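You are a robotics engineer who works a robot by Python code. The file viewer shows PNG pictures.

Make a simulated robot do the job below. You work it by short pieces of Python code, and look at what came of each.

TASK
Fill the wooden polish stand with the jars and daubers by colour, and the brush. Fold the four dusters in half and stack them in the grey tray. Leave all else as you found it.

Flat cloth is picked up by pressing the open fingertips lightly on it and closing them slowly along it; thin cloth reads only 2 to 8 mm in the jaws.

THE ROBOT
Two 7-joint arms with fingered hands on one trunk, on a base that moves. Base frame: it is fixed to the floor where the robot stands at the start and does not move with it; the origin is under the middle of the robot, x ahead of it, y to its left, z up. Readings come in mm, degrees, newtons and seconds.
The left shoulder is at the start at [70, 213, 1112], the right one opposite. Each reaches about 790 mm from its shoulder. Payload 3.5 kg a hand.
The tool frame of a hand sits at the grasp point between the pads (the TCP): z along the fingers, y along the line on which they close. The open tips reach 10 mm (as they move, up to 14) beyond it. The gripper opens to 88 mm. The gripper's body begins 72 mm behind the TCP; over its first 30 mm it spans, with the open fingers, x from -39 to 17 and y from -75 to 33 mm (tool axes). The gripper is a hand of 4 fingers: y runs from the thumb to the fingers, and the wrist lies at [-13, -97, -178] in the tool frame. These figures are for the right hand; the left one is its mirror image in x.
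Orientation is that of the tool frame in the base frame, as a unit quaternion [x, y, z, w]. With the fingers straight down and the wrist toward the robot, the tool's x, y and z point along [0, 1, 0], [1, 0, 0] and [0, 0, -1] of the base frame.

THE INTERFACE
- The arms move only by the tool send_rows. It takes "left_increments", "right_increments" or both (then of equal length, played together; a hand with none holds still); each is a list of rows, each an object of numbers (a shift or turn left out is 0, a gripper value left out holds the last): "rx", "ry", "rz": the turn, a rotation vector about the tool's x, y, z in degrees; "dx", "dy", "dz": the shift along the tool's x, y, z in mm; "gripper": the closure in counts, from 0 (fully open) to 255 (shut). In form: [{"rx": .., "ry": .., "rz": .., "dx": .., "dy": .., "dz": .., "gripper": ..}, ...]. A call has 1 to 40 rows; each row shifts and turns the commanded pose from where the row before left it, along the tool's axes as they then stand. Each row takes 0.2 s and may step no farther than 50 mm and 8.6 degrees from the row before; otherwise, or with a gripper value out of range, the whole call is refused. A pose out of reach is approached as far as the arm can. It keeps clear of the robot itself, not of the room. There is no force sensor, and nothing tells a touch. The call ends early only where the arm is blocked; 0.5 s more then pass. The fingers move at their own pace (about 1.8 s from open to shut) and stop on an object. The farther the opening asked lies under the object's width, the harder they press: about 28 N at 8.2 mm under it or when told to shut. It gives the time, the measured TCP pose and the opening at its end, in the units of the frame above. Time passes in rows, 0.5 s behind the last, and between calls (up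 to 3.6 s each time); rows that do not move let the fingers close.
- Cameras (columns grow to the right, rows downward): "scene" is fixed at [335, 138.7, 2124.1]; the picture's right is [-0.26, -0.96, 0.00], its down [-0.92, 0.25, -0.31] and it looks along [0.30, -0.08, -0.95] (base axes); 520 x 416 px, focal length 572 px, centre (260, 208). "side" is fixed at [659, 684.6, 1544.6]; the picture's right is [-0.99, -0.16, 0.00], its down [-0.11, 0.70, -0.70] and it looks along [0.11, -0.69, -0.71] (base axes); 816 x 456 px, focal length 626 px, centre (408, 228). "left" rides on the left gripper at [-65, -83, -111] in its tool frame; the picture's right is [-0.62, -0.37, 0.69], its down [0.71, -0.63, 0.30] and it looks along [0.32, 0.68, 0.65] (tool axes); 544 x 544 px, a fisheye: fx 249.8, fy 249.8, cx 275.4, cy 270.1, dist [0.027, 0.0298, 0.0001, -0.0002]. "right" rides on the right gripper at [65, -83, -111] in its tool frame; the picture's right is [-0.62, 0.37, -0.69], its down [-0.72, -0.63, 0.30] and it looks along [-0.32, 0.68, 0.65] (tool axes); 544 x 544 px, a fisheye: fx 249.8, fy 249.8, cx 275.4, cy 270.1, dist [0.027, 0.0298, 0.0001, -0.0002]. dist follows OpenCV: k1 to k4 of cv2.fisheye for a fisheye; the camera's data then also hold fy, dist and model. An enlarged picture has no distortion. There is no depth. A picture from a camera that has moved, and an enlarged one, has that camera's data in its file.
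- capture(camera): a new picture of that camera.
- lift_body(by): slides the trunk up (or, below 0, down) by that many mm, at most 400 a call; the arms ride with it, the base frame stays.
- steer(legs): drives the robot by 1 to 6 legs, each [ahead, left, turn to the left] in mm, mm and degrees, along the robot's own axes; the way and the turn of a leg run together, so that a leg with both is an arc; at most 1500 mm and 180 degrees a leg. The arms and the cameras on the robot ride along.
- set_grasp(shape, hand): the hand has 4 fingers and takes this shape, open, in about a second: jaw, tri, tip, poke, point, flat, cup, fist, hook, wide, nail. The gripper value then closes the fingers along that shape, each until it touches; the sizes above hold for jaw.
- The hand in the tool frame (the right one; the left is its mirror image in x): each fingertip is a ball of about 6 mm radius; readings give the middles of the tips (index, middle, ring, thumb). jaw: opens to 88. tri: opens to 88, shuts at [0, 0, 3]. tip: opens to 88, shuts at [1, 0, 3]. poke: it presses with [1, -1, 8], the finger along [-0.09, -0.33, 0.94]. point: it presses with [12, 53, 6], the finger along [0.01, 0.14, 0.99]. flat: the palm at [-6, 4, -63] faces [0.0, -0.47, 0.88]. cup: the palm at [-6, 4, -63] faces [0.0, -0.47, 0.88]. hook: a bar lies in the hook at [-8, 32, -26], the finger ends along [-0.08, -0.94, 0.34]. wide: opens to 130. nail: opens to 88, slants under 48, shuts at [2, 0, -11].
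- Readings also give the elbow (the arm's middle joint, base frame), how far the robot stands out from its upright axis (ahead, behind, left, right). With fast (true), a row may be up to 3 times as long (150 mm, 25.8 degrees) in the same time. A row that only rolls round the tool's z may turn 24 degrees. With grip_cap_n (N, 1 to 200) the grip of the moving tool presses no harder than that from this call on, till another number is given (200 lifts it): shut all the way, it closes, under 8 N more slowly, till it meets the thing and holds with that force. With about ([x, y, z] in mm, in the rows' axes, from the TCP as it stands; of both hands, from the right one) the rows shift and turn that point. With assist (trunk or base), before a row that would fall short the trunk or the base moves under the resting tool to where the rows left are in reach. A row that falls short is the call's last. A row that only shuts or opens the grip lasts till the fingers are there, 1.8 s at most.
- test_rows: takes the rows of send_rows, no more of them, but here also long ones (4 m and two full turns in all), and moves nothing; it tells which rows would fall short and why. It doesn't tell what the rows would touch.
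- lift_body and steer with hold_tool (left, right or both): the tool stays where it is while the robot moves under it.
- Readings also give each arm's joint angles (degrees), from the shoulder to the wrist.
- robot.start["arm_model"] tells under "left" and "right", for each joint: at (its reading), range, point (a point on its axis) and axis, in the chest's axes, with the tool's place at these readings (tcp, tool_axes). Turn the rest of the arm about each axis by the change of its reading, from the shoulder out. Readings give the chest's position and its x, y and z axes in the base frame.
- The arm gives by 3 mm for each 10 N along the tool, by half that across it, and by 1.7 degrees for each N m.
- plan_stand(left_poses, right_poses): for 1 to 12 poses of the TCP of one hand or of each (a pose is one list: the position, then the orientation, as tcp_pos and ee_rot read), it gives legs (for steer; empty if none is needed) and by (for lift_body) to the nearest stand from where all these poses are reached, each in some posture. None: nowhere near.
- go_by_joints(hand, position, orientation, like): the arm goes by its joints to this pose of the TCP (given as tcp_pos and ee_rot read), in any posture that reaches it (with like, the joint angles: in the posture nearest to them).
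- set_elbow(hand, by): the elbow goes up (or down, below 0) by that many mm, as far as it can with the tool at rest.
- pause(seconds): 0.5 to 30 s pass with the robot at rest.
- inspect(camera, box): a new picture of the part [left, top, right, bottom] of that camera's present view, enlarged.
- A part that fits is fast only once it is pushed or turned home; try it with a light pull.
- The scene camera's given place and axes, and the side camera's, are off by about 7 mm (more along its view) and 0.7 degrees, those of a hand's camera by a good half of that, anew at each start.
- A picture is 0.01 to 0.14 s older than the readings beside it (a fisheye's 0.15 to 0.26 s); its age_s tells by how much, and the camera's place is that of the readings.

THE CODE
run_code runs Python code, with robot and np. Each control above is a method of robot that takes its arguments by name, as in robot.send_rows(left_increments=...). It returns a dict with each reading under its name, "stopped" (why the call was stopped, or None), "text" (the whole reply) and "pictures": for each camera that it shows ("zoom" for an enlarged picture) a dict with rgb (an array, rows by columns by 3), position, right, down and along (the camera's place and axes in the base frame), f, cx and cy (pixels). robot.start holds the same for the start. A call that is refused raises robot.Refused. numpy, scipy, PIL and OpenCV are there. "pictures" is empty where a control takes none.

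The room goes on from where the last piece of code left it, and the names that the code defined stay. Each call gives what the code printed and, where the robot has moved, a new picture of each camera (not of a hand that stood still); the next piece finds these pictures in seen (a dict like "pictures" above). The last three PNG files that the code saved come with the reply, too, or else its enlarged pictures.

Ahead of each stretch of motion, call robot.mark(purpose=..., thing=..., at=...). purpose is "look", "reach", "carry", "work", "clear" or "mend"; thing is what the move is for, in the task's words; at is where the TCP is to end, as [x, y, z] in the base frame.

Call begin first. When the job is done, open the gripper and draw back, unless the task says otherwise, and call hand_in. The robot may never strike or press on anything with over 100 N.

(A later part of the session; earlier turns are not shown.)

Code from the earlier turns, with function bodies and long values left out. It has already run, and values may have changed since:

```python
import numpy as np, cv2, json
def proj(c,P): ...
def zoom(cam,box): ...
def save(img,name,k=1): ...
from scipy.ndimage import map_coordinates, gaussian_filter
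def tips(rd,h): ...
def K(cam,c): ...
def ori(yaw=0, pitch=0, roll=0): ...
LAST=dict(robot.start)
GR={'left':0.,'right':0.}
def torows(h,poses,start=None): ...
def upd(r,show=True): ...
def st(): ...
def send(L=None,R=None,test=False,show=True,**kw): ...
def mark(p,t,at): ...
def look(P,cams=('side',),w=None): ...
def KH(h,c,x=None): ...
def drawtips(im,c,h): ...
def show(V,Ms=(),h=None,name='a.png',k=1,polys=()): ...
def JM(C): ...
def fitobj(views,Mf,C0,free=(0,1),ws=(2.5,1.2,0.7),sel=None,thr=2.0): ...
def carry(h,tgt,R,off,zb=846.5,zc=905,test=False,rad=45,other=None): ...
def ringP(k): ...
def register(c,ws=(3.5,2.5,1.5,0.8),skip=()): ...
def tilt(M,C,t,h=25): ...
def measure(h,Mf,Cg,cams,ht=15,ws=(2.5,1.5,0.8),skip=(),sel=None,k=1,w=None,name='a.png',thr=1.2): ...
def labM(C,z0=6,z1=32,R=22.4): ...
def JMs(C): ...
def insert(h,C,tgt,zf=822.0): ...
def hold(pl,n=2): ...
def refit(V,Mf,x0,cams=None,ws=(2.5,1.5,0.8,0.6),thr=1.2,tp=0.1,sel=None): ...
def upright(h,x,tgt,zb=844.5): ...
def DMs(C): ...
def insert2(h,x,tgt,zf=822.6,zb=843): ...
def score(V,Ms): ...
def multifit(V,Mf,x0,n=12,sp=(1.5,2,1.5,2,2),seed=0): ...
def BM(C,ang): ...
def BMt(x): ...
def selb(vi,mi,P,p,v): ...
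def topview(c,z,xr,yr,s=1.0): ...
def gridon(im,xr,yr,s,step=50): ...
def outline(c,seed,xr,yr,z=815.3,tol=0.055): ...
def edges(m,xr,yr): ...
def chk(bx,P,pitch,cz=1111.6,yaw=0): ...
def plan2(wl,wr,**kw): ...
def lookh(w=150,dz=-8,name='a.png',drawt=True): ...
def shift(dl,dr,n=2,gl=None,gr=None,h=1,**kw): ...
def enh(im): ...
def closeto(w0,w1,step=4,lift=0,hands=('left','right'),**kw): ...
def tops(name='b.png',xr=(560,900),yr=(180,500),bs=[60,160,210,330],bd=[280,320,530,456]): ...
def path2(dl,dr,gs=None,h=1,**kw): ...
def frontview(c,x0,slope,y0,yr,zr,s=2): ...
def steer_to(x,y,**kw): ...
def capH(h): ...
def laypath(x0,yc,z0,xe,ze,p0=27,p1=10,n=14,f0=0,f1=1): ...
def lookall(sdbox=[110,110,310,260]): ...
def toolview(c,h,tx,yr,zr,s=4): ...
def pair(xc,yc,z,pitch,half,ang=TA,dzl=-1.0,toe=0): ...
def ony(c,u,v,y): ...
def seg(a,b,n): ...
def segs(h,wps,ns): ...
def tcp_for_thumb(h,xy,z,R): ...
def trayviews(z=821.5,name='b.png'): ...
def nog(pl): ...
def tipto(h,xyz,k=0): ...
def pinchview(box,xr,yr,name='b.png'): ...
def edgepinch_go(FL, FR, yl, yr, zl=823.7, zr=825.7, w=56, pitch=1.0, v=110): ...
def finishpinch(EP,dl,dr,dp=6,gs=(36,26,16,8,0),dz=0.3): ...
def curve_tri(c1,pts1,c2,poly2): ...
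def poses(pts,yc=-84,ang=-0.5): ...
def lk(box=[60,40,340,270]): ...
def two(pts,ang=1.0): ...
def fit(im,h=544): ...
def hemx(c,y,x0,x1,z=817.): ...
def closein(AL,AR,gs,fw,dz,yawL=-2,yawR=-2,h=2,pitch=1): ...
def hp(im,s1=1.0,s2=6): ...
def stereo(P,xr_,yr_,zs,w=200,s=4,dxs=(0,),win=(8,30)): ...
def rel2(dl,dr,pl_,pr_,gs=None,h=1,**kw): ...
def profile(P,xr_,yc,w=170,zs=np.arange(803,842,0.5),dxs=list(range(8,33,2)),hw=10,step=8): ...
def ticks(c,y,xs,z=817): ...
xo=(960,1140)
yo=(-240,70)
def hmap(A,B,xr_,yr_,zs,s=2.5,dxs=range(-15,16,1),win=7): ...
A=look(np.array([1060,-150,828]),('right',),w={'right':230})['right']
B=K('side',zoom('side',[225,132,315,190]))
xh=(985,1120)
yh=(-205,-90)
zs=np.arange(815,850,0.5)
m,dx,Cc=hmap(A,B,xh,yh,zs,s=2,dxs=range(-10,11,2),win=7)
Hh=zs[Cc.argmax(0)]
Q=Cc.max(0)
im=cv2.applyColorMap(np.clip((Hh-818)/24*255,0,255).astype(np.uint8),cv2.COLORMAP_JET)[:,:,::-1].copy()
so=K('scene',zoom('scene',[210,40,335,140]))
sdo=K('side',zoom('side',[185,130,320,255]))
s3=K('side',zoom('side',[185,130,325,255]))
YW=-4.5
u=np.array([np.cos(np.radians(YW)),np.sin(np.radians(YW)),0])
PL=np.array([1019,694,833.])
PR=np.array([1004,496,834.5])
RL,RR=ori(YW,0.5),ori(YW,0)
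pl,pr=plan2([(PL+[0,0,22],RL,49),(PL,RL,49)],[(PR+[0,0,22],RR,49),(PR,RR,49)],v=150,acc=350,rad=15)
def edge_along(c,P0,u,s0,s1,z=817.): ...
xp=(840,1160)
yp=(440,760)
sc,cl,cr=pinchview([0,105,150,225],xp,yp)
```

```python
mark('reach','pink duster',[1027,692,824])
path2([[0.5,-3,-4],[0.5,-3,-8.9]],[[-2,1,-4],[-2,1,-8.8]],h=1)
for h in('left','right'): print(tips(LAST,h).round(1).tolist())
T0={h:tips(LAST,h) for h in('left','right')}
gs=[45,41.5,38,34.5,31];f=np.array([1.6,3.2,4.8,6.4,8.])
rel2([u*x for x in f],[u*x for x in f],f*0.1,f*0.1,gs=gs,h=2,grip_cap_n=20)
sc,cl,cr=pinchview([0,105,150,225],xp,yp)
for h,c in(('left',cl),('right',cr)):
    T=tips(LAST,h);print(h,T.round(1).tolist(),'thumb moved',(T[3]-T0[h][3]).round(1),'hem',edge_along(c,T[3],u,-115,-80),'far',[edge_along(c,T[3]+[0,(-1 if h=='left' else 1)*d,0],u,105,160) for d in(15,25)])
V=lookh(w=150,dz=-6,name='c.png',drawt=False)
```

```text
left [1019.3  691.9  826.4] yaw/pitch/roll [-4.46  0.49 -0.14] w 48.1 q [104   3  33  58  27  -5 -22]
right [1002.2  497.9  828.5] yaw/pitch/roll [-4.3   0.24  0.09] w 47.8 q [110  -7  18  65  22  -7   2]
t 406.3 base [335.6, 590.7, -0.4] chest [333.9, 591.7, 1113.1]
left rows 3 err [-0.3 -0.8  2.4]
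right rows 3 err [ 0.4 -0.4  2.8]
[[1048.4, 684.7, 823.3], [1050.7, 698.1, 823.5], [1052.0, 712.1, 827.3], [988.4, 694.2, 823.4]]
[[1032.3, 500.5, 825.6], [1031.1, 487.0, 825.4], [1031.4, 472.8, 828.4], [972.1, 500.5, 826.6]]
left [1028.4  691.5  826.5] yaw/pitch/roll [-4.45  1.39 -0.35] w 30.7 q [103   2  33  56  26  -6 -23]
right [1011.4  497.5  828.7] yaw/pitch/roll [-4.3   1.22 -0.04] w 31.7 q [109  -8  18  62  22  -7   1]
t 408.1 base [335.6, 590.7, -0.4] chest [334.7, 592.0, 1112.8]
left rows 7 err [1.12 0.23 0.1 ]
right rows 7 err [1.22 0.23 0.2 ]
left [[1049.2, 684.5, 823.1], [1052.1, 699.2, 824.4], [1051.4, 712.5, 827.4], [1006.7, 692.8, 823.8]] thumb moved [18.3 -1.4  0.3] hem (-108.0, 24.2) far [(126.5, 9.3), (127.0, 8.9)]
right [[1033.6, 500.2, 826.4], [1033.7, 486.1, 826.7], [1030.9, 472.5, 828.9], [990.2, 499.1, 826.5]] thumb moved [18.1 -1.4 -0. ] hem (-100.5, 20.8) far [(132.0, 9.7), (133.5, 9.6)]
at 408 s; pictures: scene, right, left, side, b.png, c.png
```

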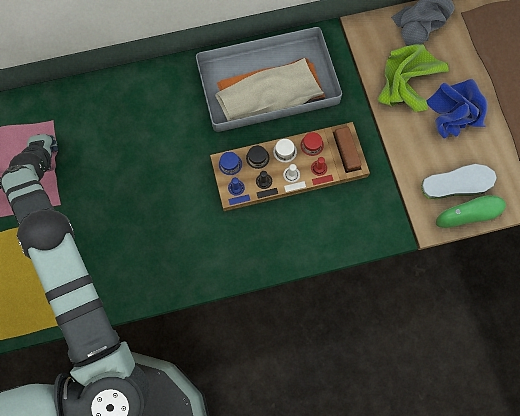

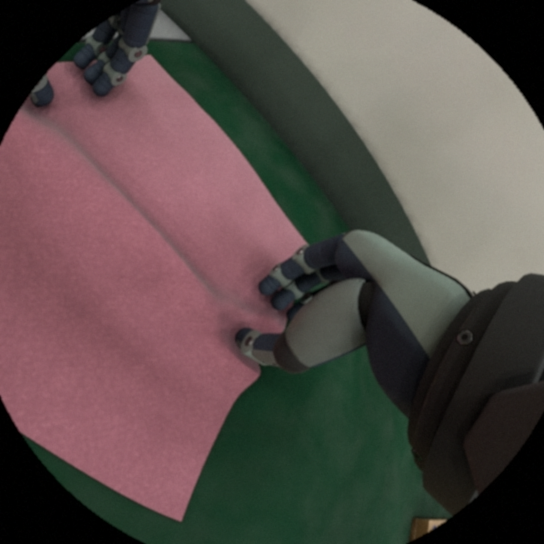

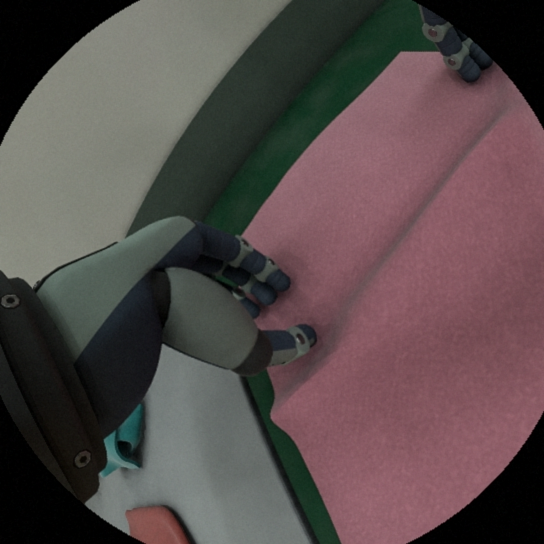

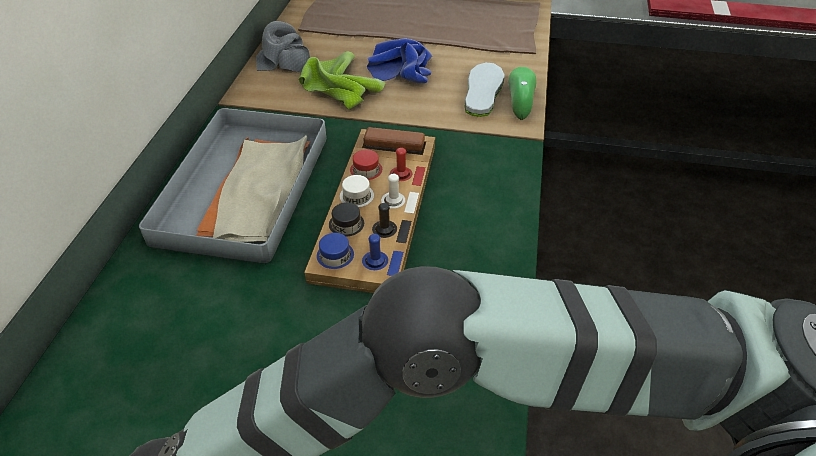

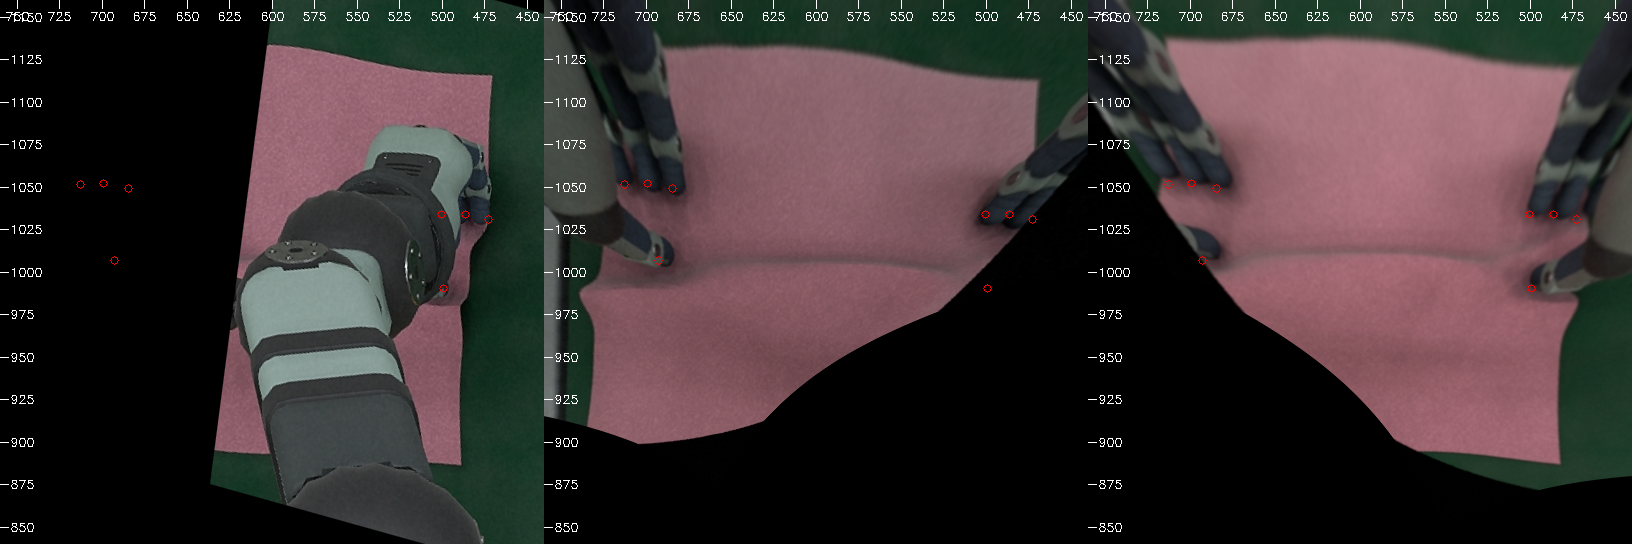

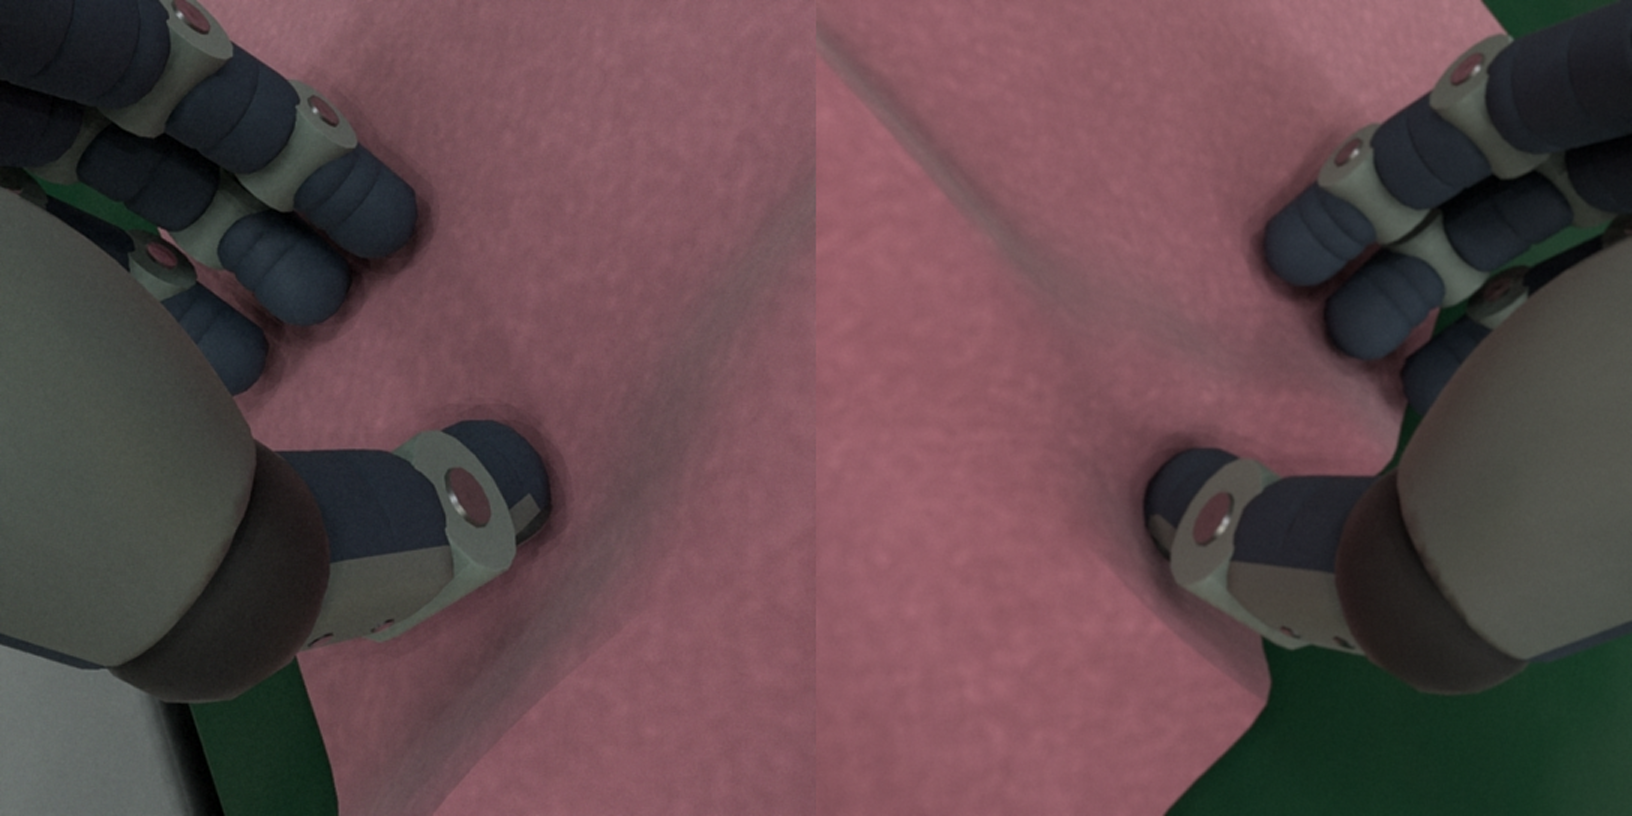

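```python
f=np.array([3,6,9.])
rel2([u*x+[0,0,x*0.17] for x in f],[u*x+[0,0,x*0.17] for x in f],[1.5,2.2,2.4],[1.5,2.2,2.4],gs=[37,43,49],h=1,grip_cap_n=20)
for h in('left','right'): print(tips(LAST,h).round(1).tolist())
T0={h:tips(LAST,h) for h in('left','right')}
gs=[45,41.5,38,34.5];f=np.array([2,4,6,8.])
rel2([u*x+[0,0,-1.2] for x in f],[u*x+[0,0,-1.2] for x in f],[-2,-2,-2,-2],[-2,-2,-2,-2],gs=gs,h=2,grip_cap_n=20)
sc,cl,cr=pinchview([0,105,150,225],xp,yp)
for h,c in(('left',cl),('right',cr)):
    T=tips(LAST,h);print(h,T.round(1).tolist(),'thumb moved',(T[3]-T0[h][3]).round(1),'hem',edge_along(c,T[3],u,-125,-80),'far',[edge_along(c,T[3]+[0,(-1 if h=='left' else 1)*d,0],u,95,160) for d in(15,25)])
V=lookh(w=170,dz=-6,name='c.png',drawt=False)
```

```text
left [1036.6  690.9  828.1] yaw/pitch/roll [-4.37  3.51 -0.43] w 54.1 q [103   2  33  55  25  -4 -23]
right [1019.7  496.8  830. ] yaw/pitch/roll [-4.29  3.   -0.13] w 54.6 q [108  -8  18  61  22  -6   1]
t 409.4 base [335.6, 590.7, -0.4] chest [334.7, 591.9, 1112.8]
left rows 4 err [-0.77  0.11  0.07]
right rows 4 err [-0.67  0.01 -0.23]
[[1065.4, 683.6, 825.7], [1067.1, 697.2, 826.7], [1067.6, 712.0, 828.6], [999.8, 694.0, 824.3]]
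[[1050.2, 500.1, 827.7], [1049.2, 485.3, 828.1], [1048.6, 471.3, 832.0], [983.2, 499.7, 826.8]]
left [1042.7  689.7  826.5] yaw/pitch/roll [-4.62  1.14 -0.12] w 35.4 q [100   0  32  47  26 -11 -24]
right [1028.2  496.9  829.4] yaw/pitch/roll [-4.3   1.69  0.31] w 34.6 q [106  -8  17  55  21 -10   0]
t 411.1 base [335.7, 590.7, -0.4] chest [333.6, 592.0, 1112.8]
left rows 6 err [-1.88 -0.57 -0.4 ]
right rows 6 err [0.52 0.73 0.6 ]
left [[1058.0, 683.0, 823.5], [1064.2, 697.0, 823.9], [1065.8, 712.0, 825.5], [1012.9, 692.5, 824.3]] thumb moved [13.1 -1.5 -0. ] hem (-100.0, 26.5) far [(115.0, 10.4), (115.5, 11.4)]
right [[1053.4, 501.0, 826.0], [1051.9, 487.2, 827.1], [1050.5, 472.5, 828.1], [1003.5, 498.7, 825.3]] thumb moved [20.2 -1.1 -1.5] hem (-102.0, 20.2) far [(120.0, 9.8), (120.0, 9.5)]
at 411 s; pictures: scene, right, left, side, b.png, c.png
```

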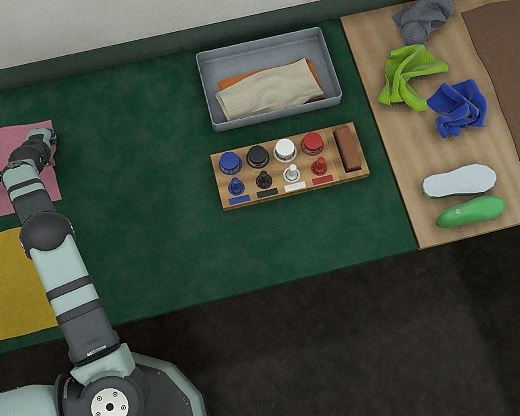

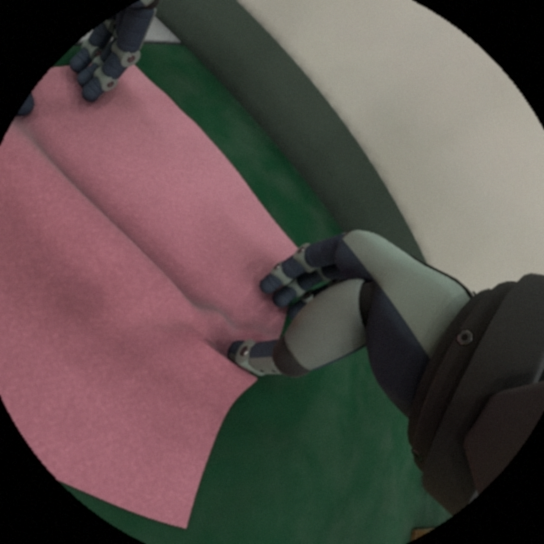

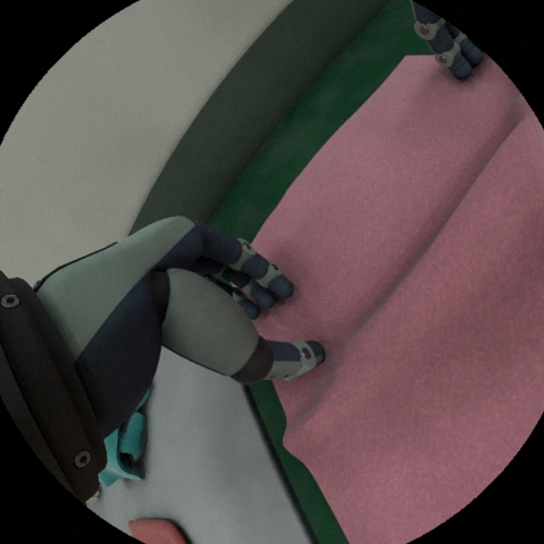

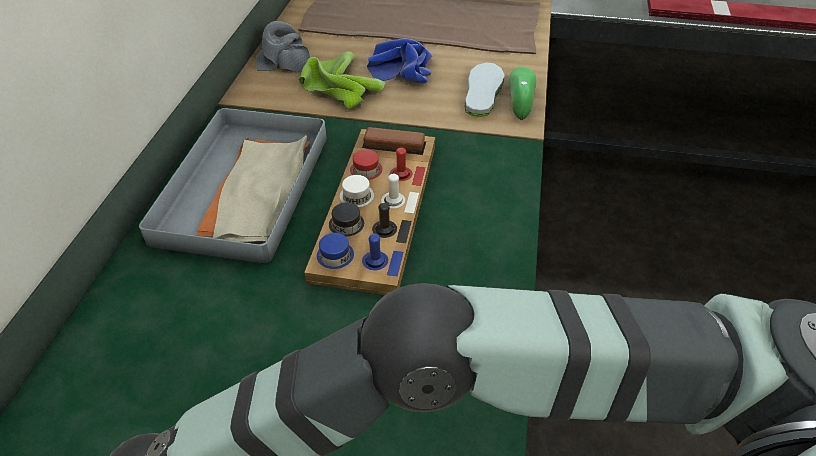

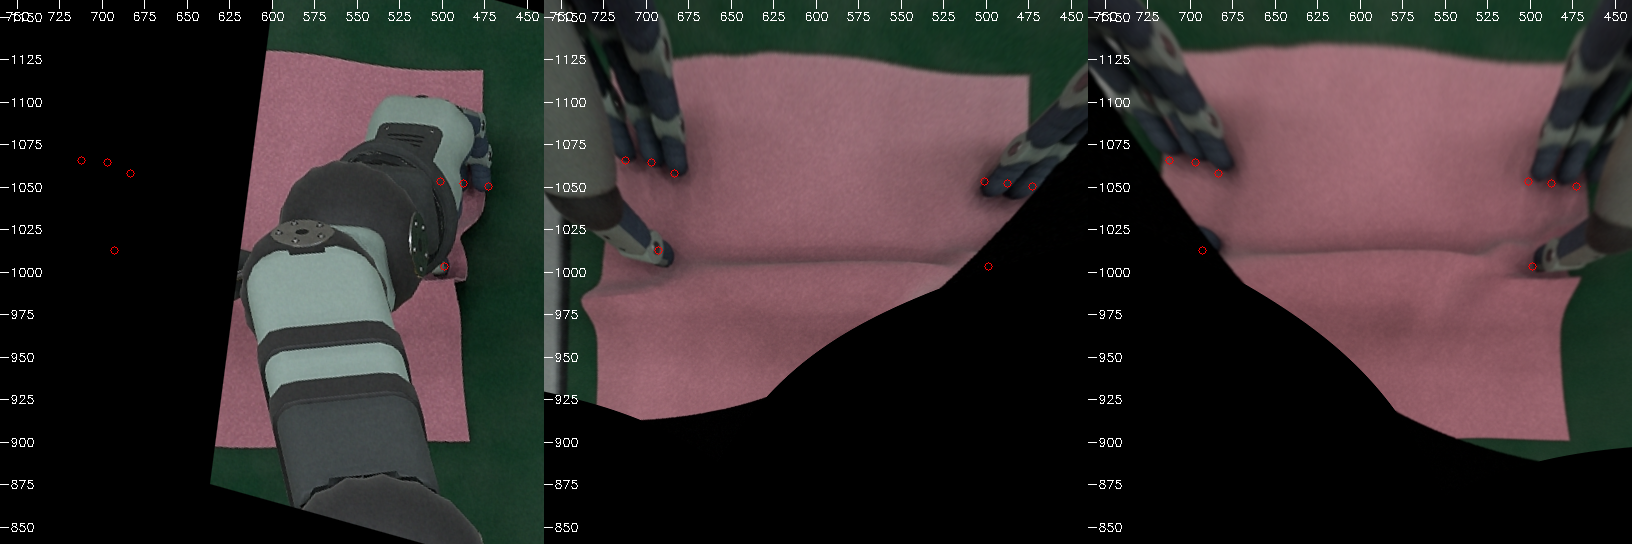

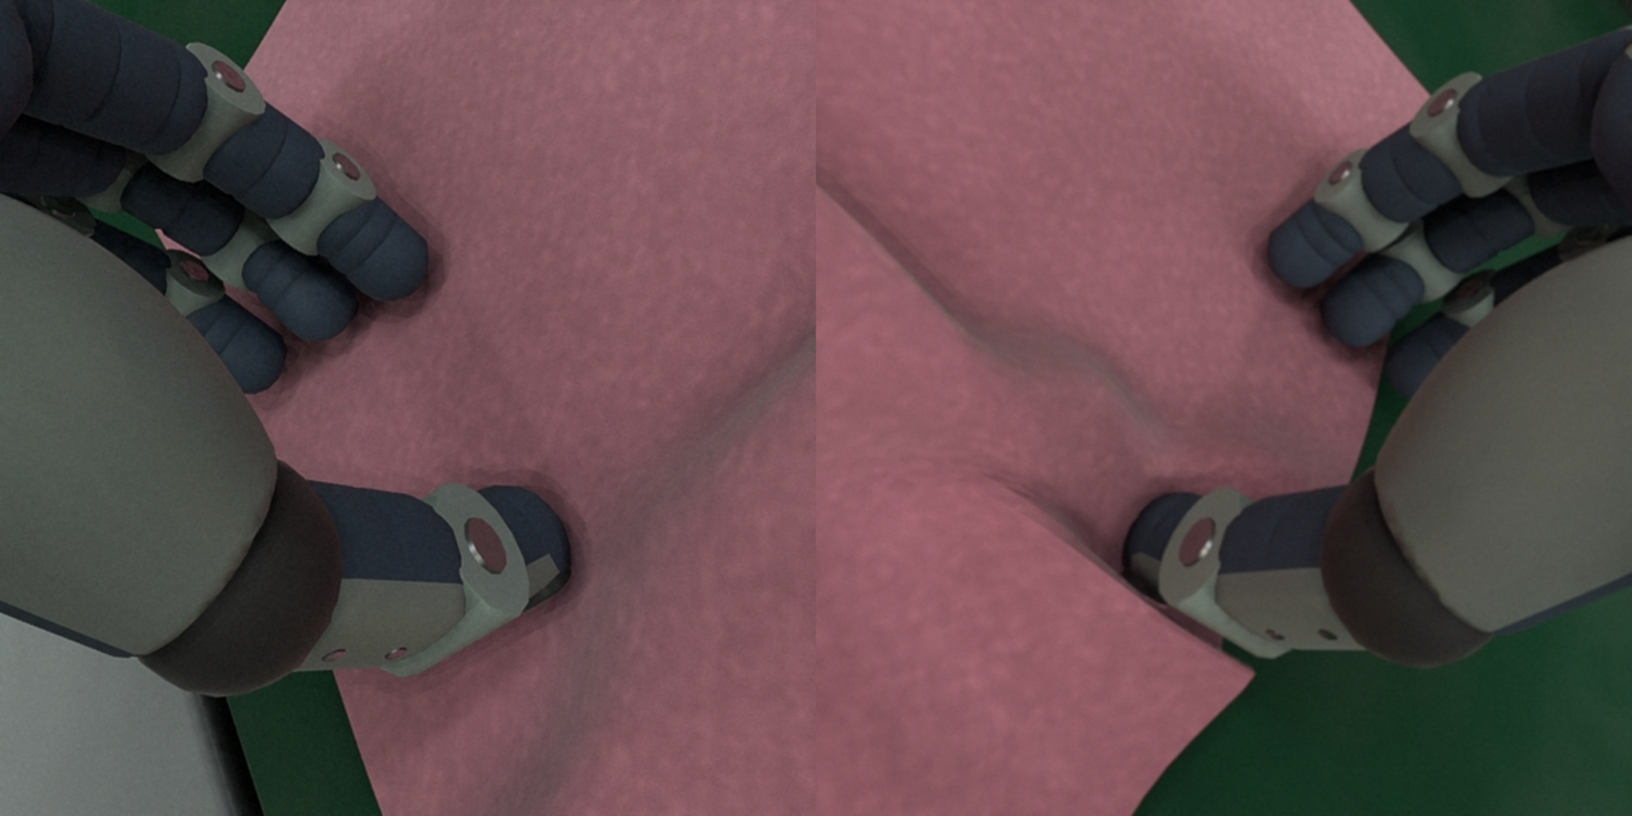

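```python
mark('reach','pink duster',[1054,689,824])
T0={h:tips(LAST,h) for h in('left','right')}
gs=[31,27.5,24,20.5];f=np.array([3,6,9,12.])
rel2([u*x*1.15 for x in f],[u*x*0.9 for x in f],[0.3,0.6,0.9,1.2],[0.1,0.3,0.5,0.7],gs=gs,h=2,grip_cap_n=20)
sc,cl,cr=pinchview([0,105,150,225],xp,yp)
for h,c in(('left',cl),('right',cr)):
    T=tips(LAST,h);print(h,T.round(1).tolist(),'thumb moved',(T[3]-T0[h][3]).round(1),'hem',edge_along(c,T[3],u,-125,-80),'far',[edge_along(c,T[3]+[0,(-1 if h=='left' else 1)*d,0],u,75,140) for d in(15,25)])
V=lookh(w=170,dz=-6,name='c.png',drawt=False)
```

```text
left [1055.9  688.5  826.6] yaw/pitch/roll [-4.62  2.52 -0.14] w 24.2 q [ 97  -2  30  40  25 -13 -25]
right [1036.4  495.7  829.2] yaw/pitch/roll [-4.3   1.54  0.14] w 25.7 q [104  -9  16  50  21 -13  -1]
t 413.1 base [335.6, 590.7, -0.4] chest [332.5, 592.0, 1112.7]
left rows 6 err [-0.56 -0.12  0.1 ]
right rows 6 err [-2.57 -0.35 -0.2 ]
left [[1069.7, 682.9, 825.6], [1072.9, 695.6, 824.6], [1072.6, 711.2, 827.5], [1035.9, 690.4, 824.1]] thumb moved [23.  -2.1 -0.2] hem (-108.5, 25.9) far [(96.5, 10.2), (97.0, 10.8)]
right [[1052.1, 499.8, 827.0], [1051.0, 485.1, 826.6], [1049.5, 472.5, 828.5], [1013.5, 497.8, 826.3]] thumb moved [10.  -0.8  1. ] hem (-113.5, 24.8) far [(111.5, 10.9), (112.0, 10.7)]
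at 414 s; pictures: scene, right, left, side, b.png, c.png
```

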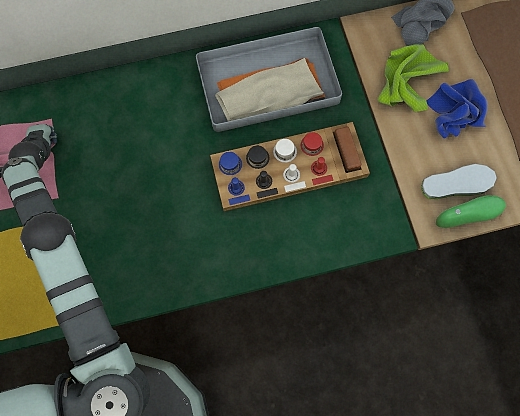

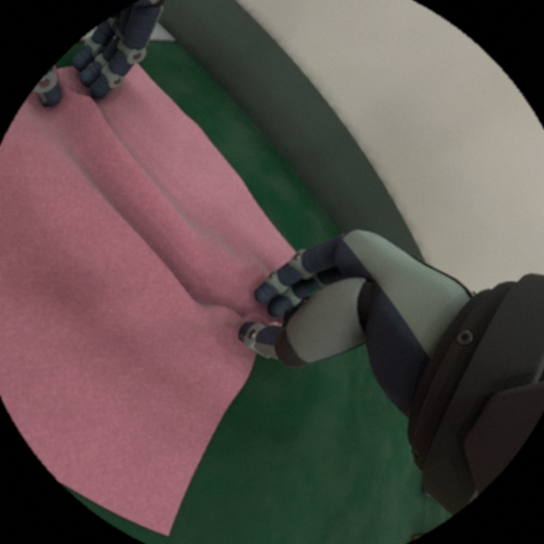

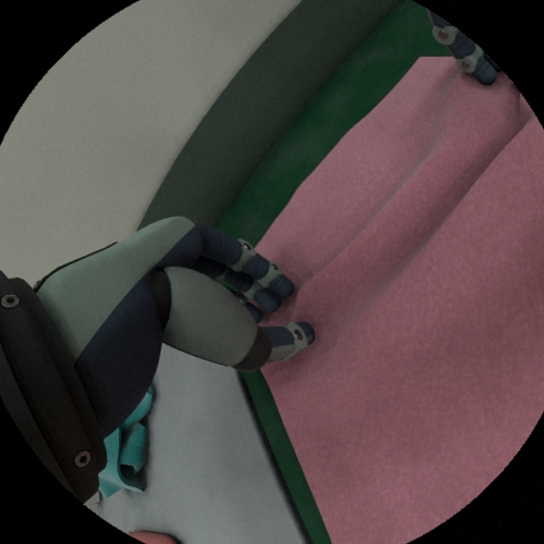

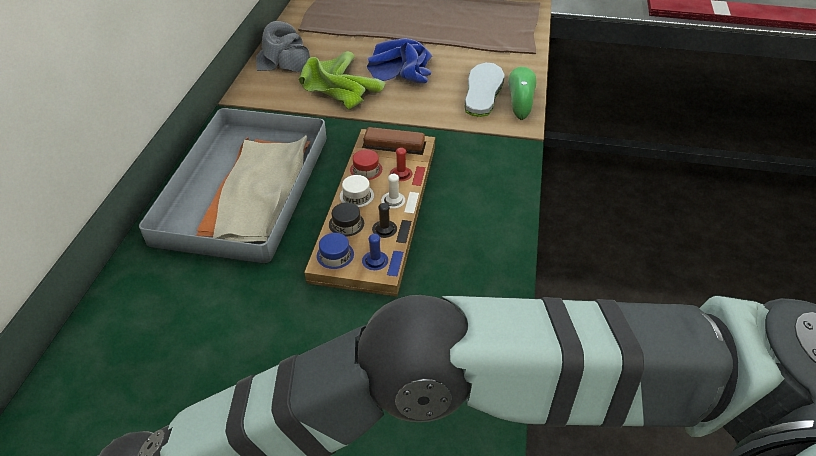

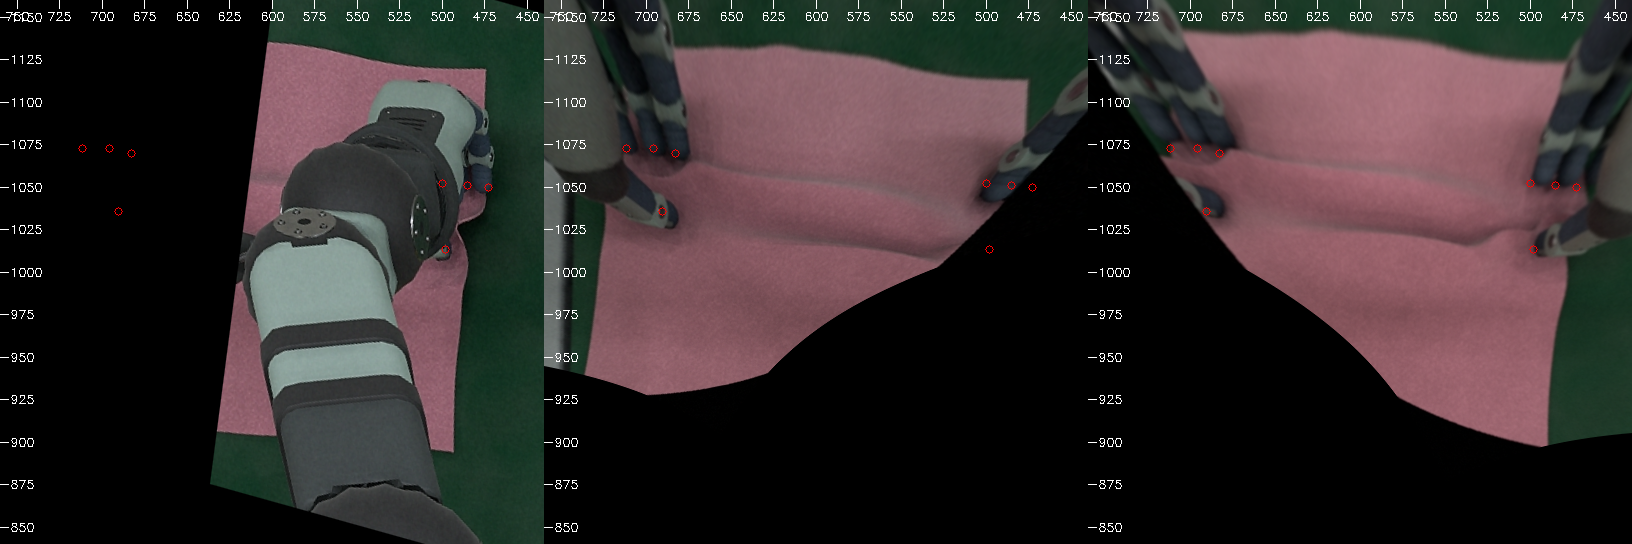

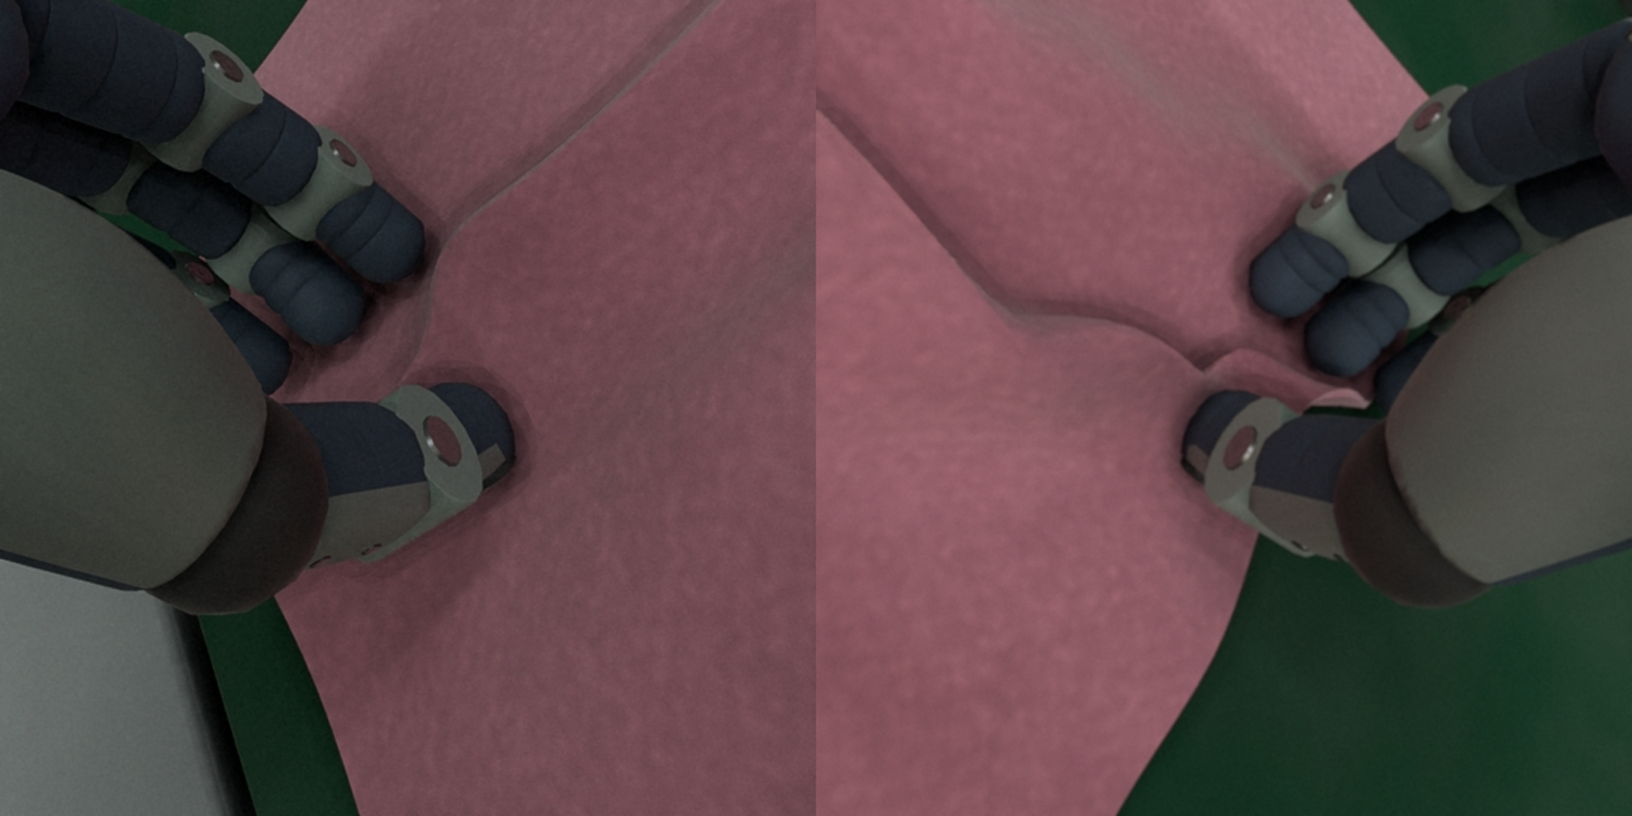

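```python
st()
for h in('left','right'): print(h,np.round(tips(LAST,h),1))
sc,cl,cr=pinchview([0,105,150,225],xp,yp)
V=lookh(170,-8,'a.png')
save(np.hstack([cl['rgb'],cr['rgb']]),'c.png',1.5)
```

```text
left [1055.9  688.5  826.6] yaw/pitch/roll [-4.62  2.52 -0.14] w 24.2 q [ 97  -2  30  40  25 -13 -25]
right [1036.4  495.7  829.2] yaw/pitch/roll [-4.3   1.54  0.14] w 25.7 q [104  -9  16  50  21 -13  -1]
t 413.1 base [335.6, 590.7, -0.4] chest [332.5, 592.0, 1112.7]
left [[1069.7  682.9  825.6]
 [1072.9  695.6  824.6]
 [1072.6  711.2  827.5]
 [1035.9  690.4  824.1]]
right [[1052.1  499.8  827. ]
 [1051.   485.1  826.6]
 [1049.5  472.5  828.5]
 [1013.5  497.8  826.3]]
at 414 s; pictures: b.png, a.png, c.png
```

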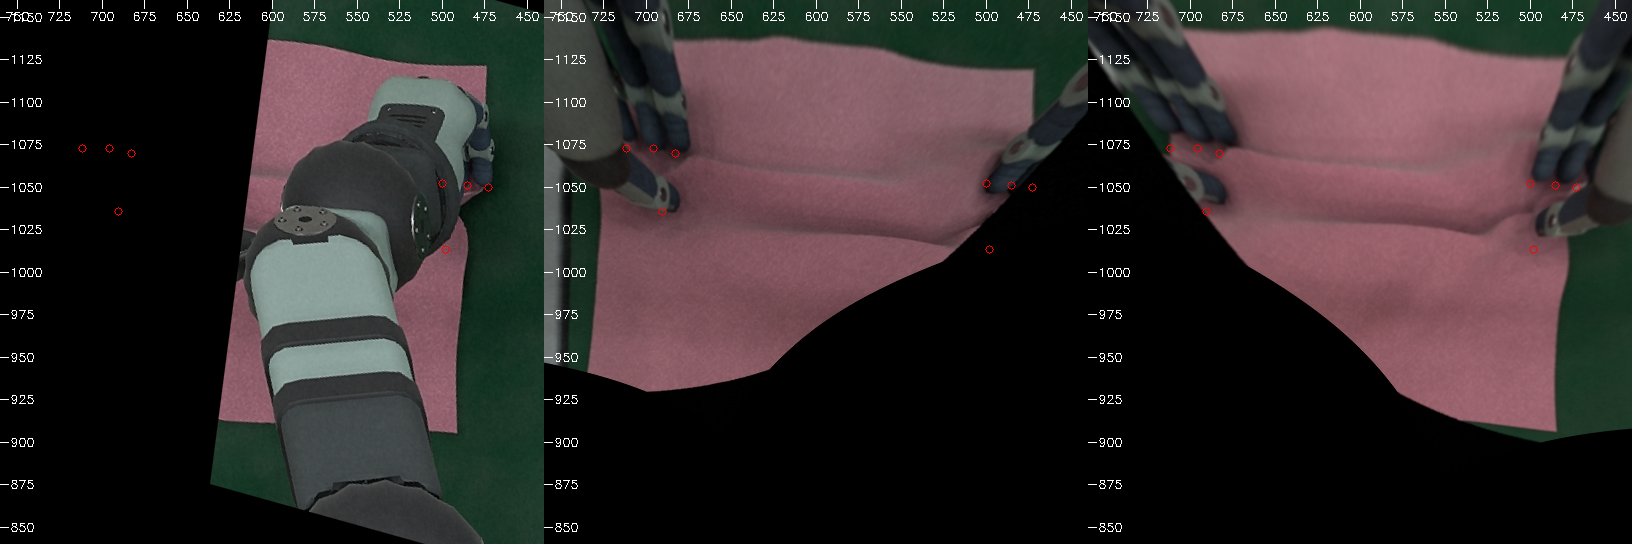

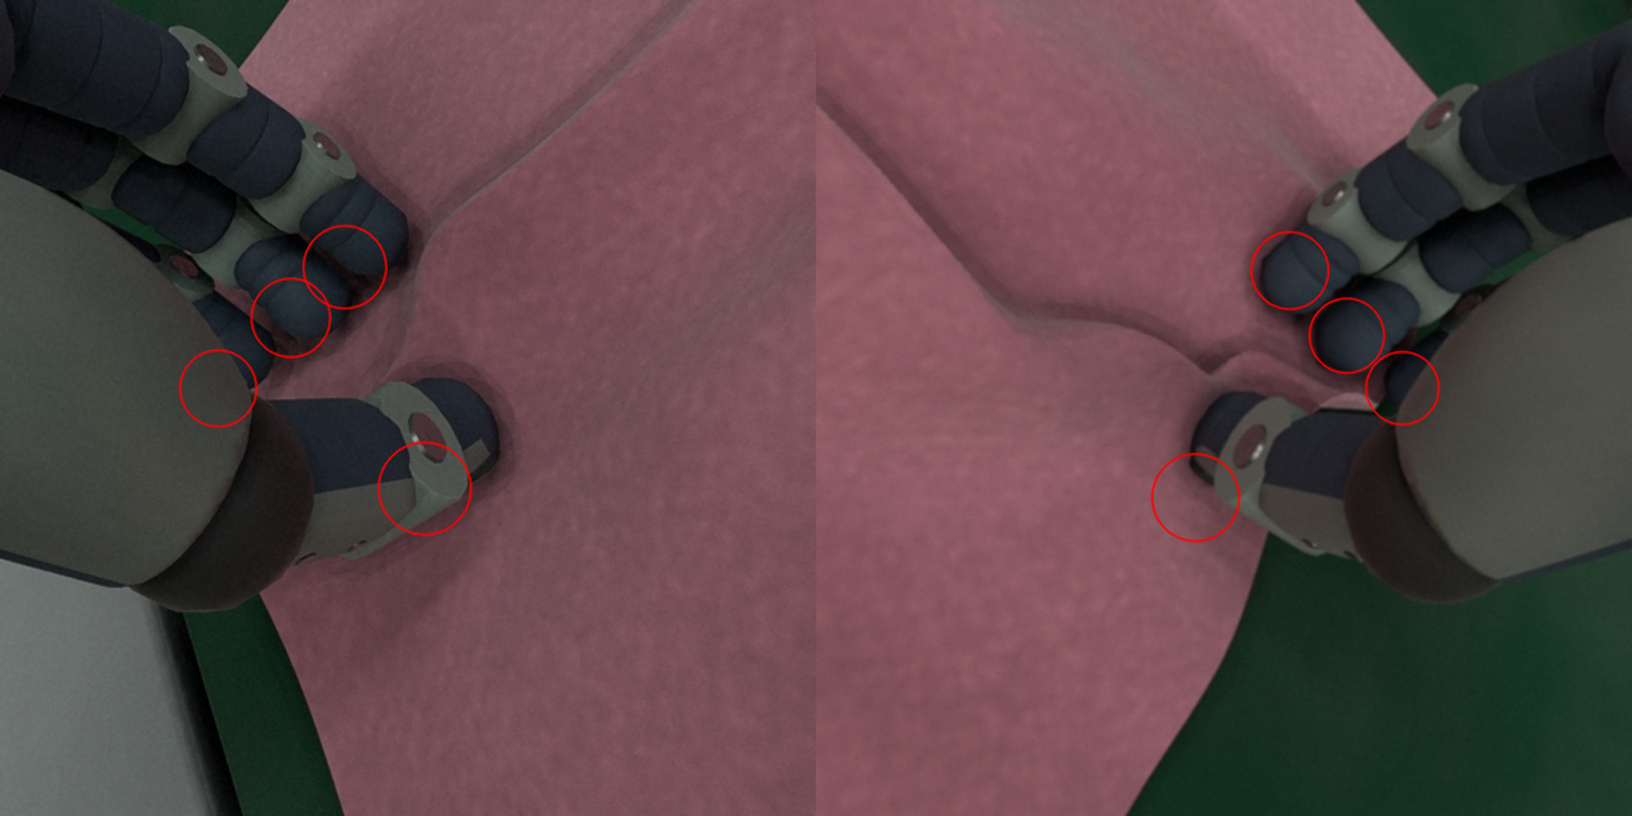

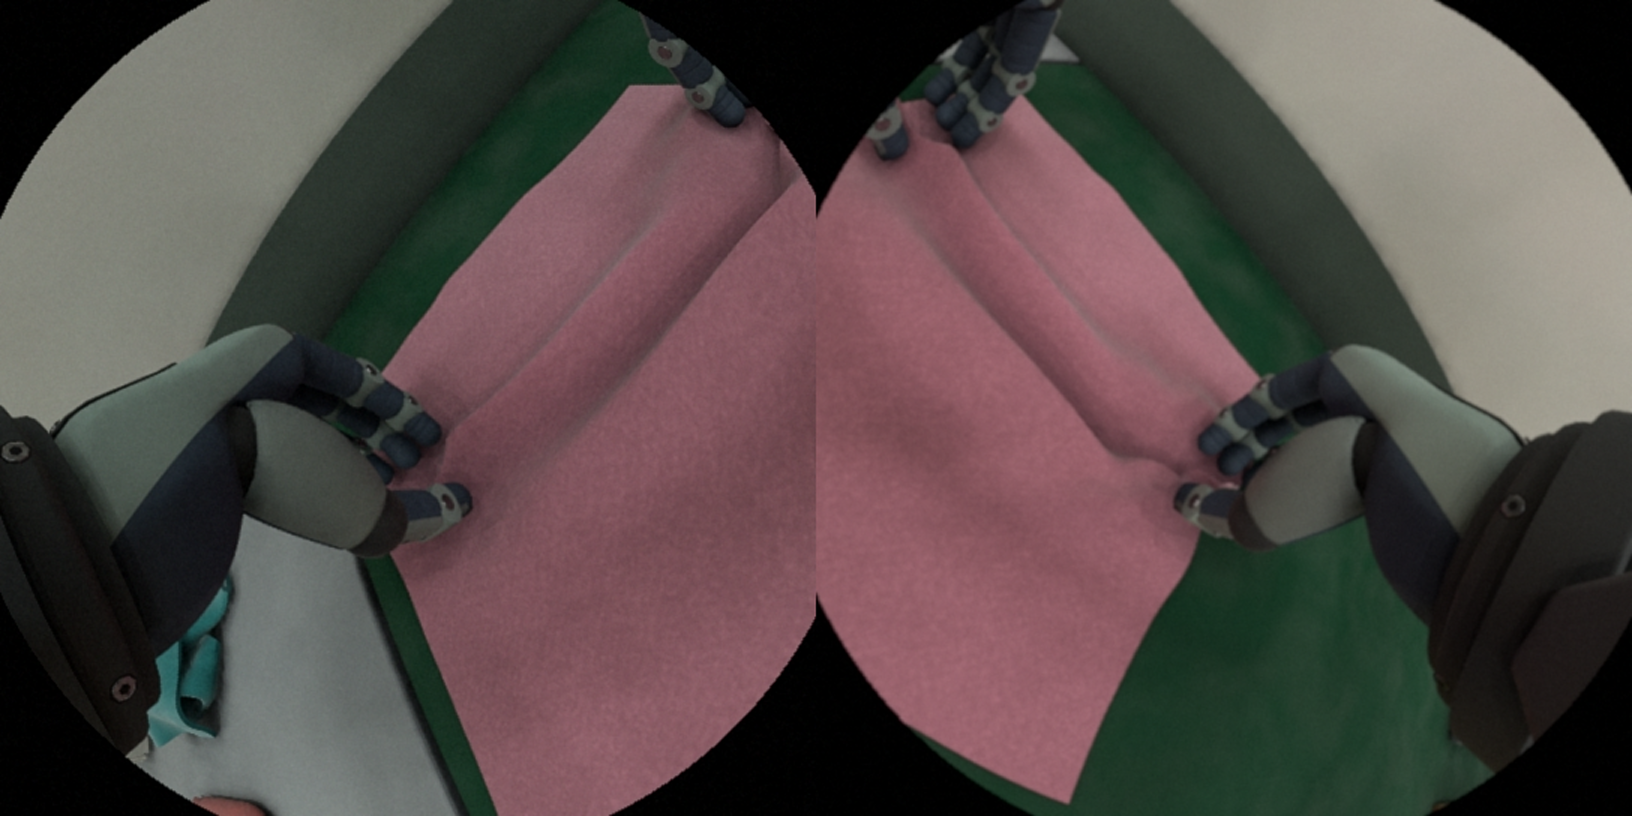

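```python
r=robot.capture(camera='left')
print(r['text'][:1500]);print(r.keys())
print(GR, LAST['left_fingertips'],LAST['right_fingertips'])
```

```text
taken
dict_keys(['stopped', 'text', 'taken', 'pictures'])
{'left': 195.5965909090909, 'right': 195.5965909090909} [[-4.5, 14.2, 1.6], [8.5, 16.3, 2.7], [24.0, 14.8, -0.3], [0.3, -20.2, 1.6]] [[5.3, 15.3, 2.6], [-9.5, 15.3, 3.0], [-22.2, 14.8, 1.0], [0.4, -23.1, 2.3]]
at 414 s; pictures: none, as the robot has not moved
```

```python
upd(robot.pause(seconds=0.5))
for h in('left','right'): print(h,np.round(tips(LAST,h),1))
sc,cl,cr=pinchview([0,105,150,225],xp,yp)
V=lookh(170,-8,'a.png')
for y in (490,500,520,560,600,620):
    print('scene y',y,'hem',hemx(sc,y,870,940),'far',hemx(sc,y,1110,1160))
for y in (490,500,520,560,600,640,660,670,680):
    print('y',y,'L far',hemx(cl,y,1105,1160),'R far',hemx(cr,y,1105,1160),'R hem',hemx(cr,y,890,930))
```

```text
left [1058.4  688.   826.9] yaw/pitch/roll [-4.45  2.84 -0.13] w 20.3 q [ 97  -2  31  40  24 -13 -24]
right [1039.1  495.2  829.5] yaw/pitch/roll [-4.38  2.02  0.16] w 19.8 q [104  -9  16  50  21 -13  -1]
t 414.5 base [335.6, 590.7, -0.4] chest [334.6, 591.7, 1112.7]
left [[1073.8  681.7  823.5]
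 [1075.4  695.2  825. ]
 [1076.4  709.8  828.3]
 [1042.1  688.3  824.5]]
right [[1055.3  498.8  827.1]
 [1054.8  484.5  827.1]
 [1053.   471.2  828.9]
 [1023.4  496.4  825.4]]
scene y 490 hem 911.0 far 1121.5
scene y 500 hem 906.5 far 1122.0
scene y 520 hem 938.0 far 1123.0
scene y 560 hem 872.5 far 1131.0
scene y 600 hem 911.5 far 1137.0
scene y 620 hem 912.5 far 1110.0
y 490 L far 1118.0 R far 1125.0 R hem 907.0
y 500 L far 1118.0 R far 1125.0 R hem 908.0
y 520 L far 1119.5 R far 1127.0 R hem 910.5
y 560 L far 1129.0 R far 1136.0 R hem 921.0
y 600 L far 1133.5 R far 1139.5 R hem 890.0
y 640 L far 1135.0 R far 1140.0 R hem 890.0
y 660 L far 1135.5 R far 1140.0 R hem 890.0
y 670 L far 1135.0 R far 1139.5 R hem 890.0
y 680 L far 1135.0 R far 1140.0 R hem 890.0
at 414 s; pictures: scene, side, b.png, a.png
```

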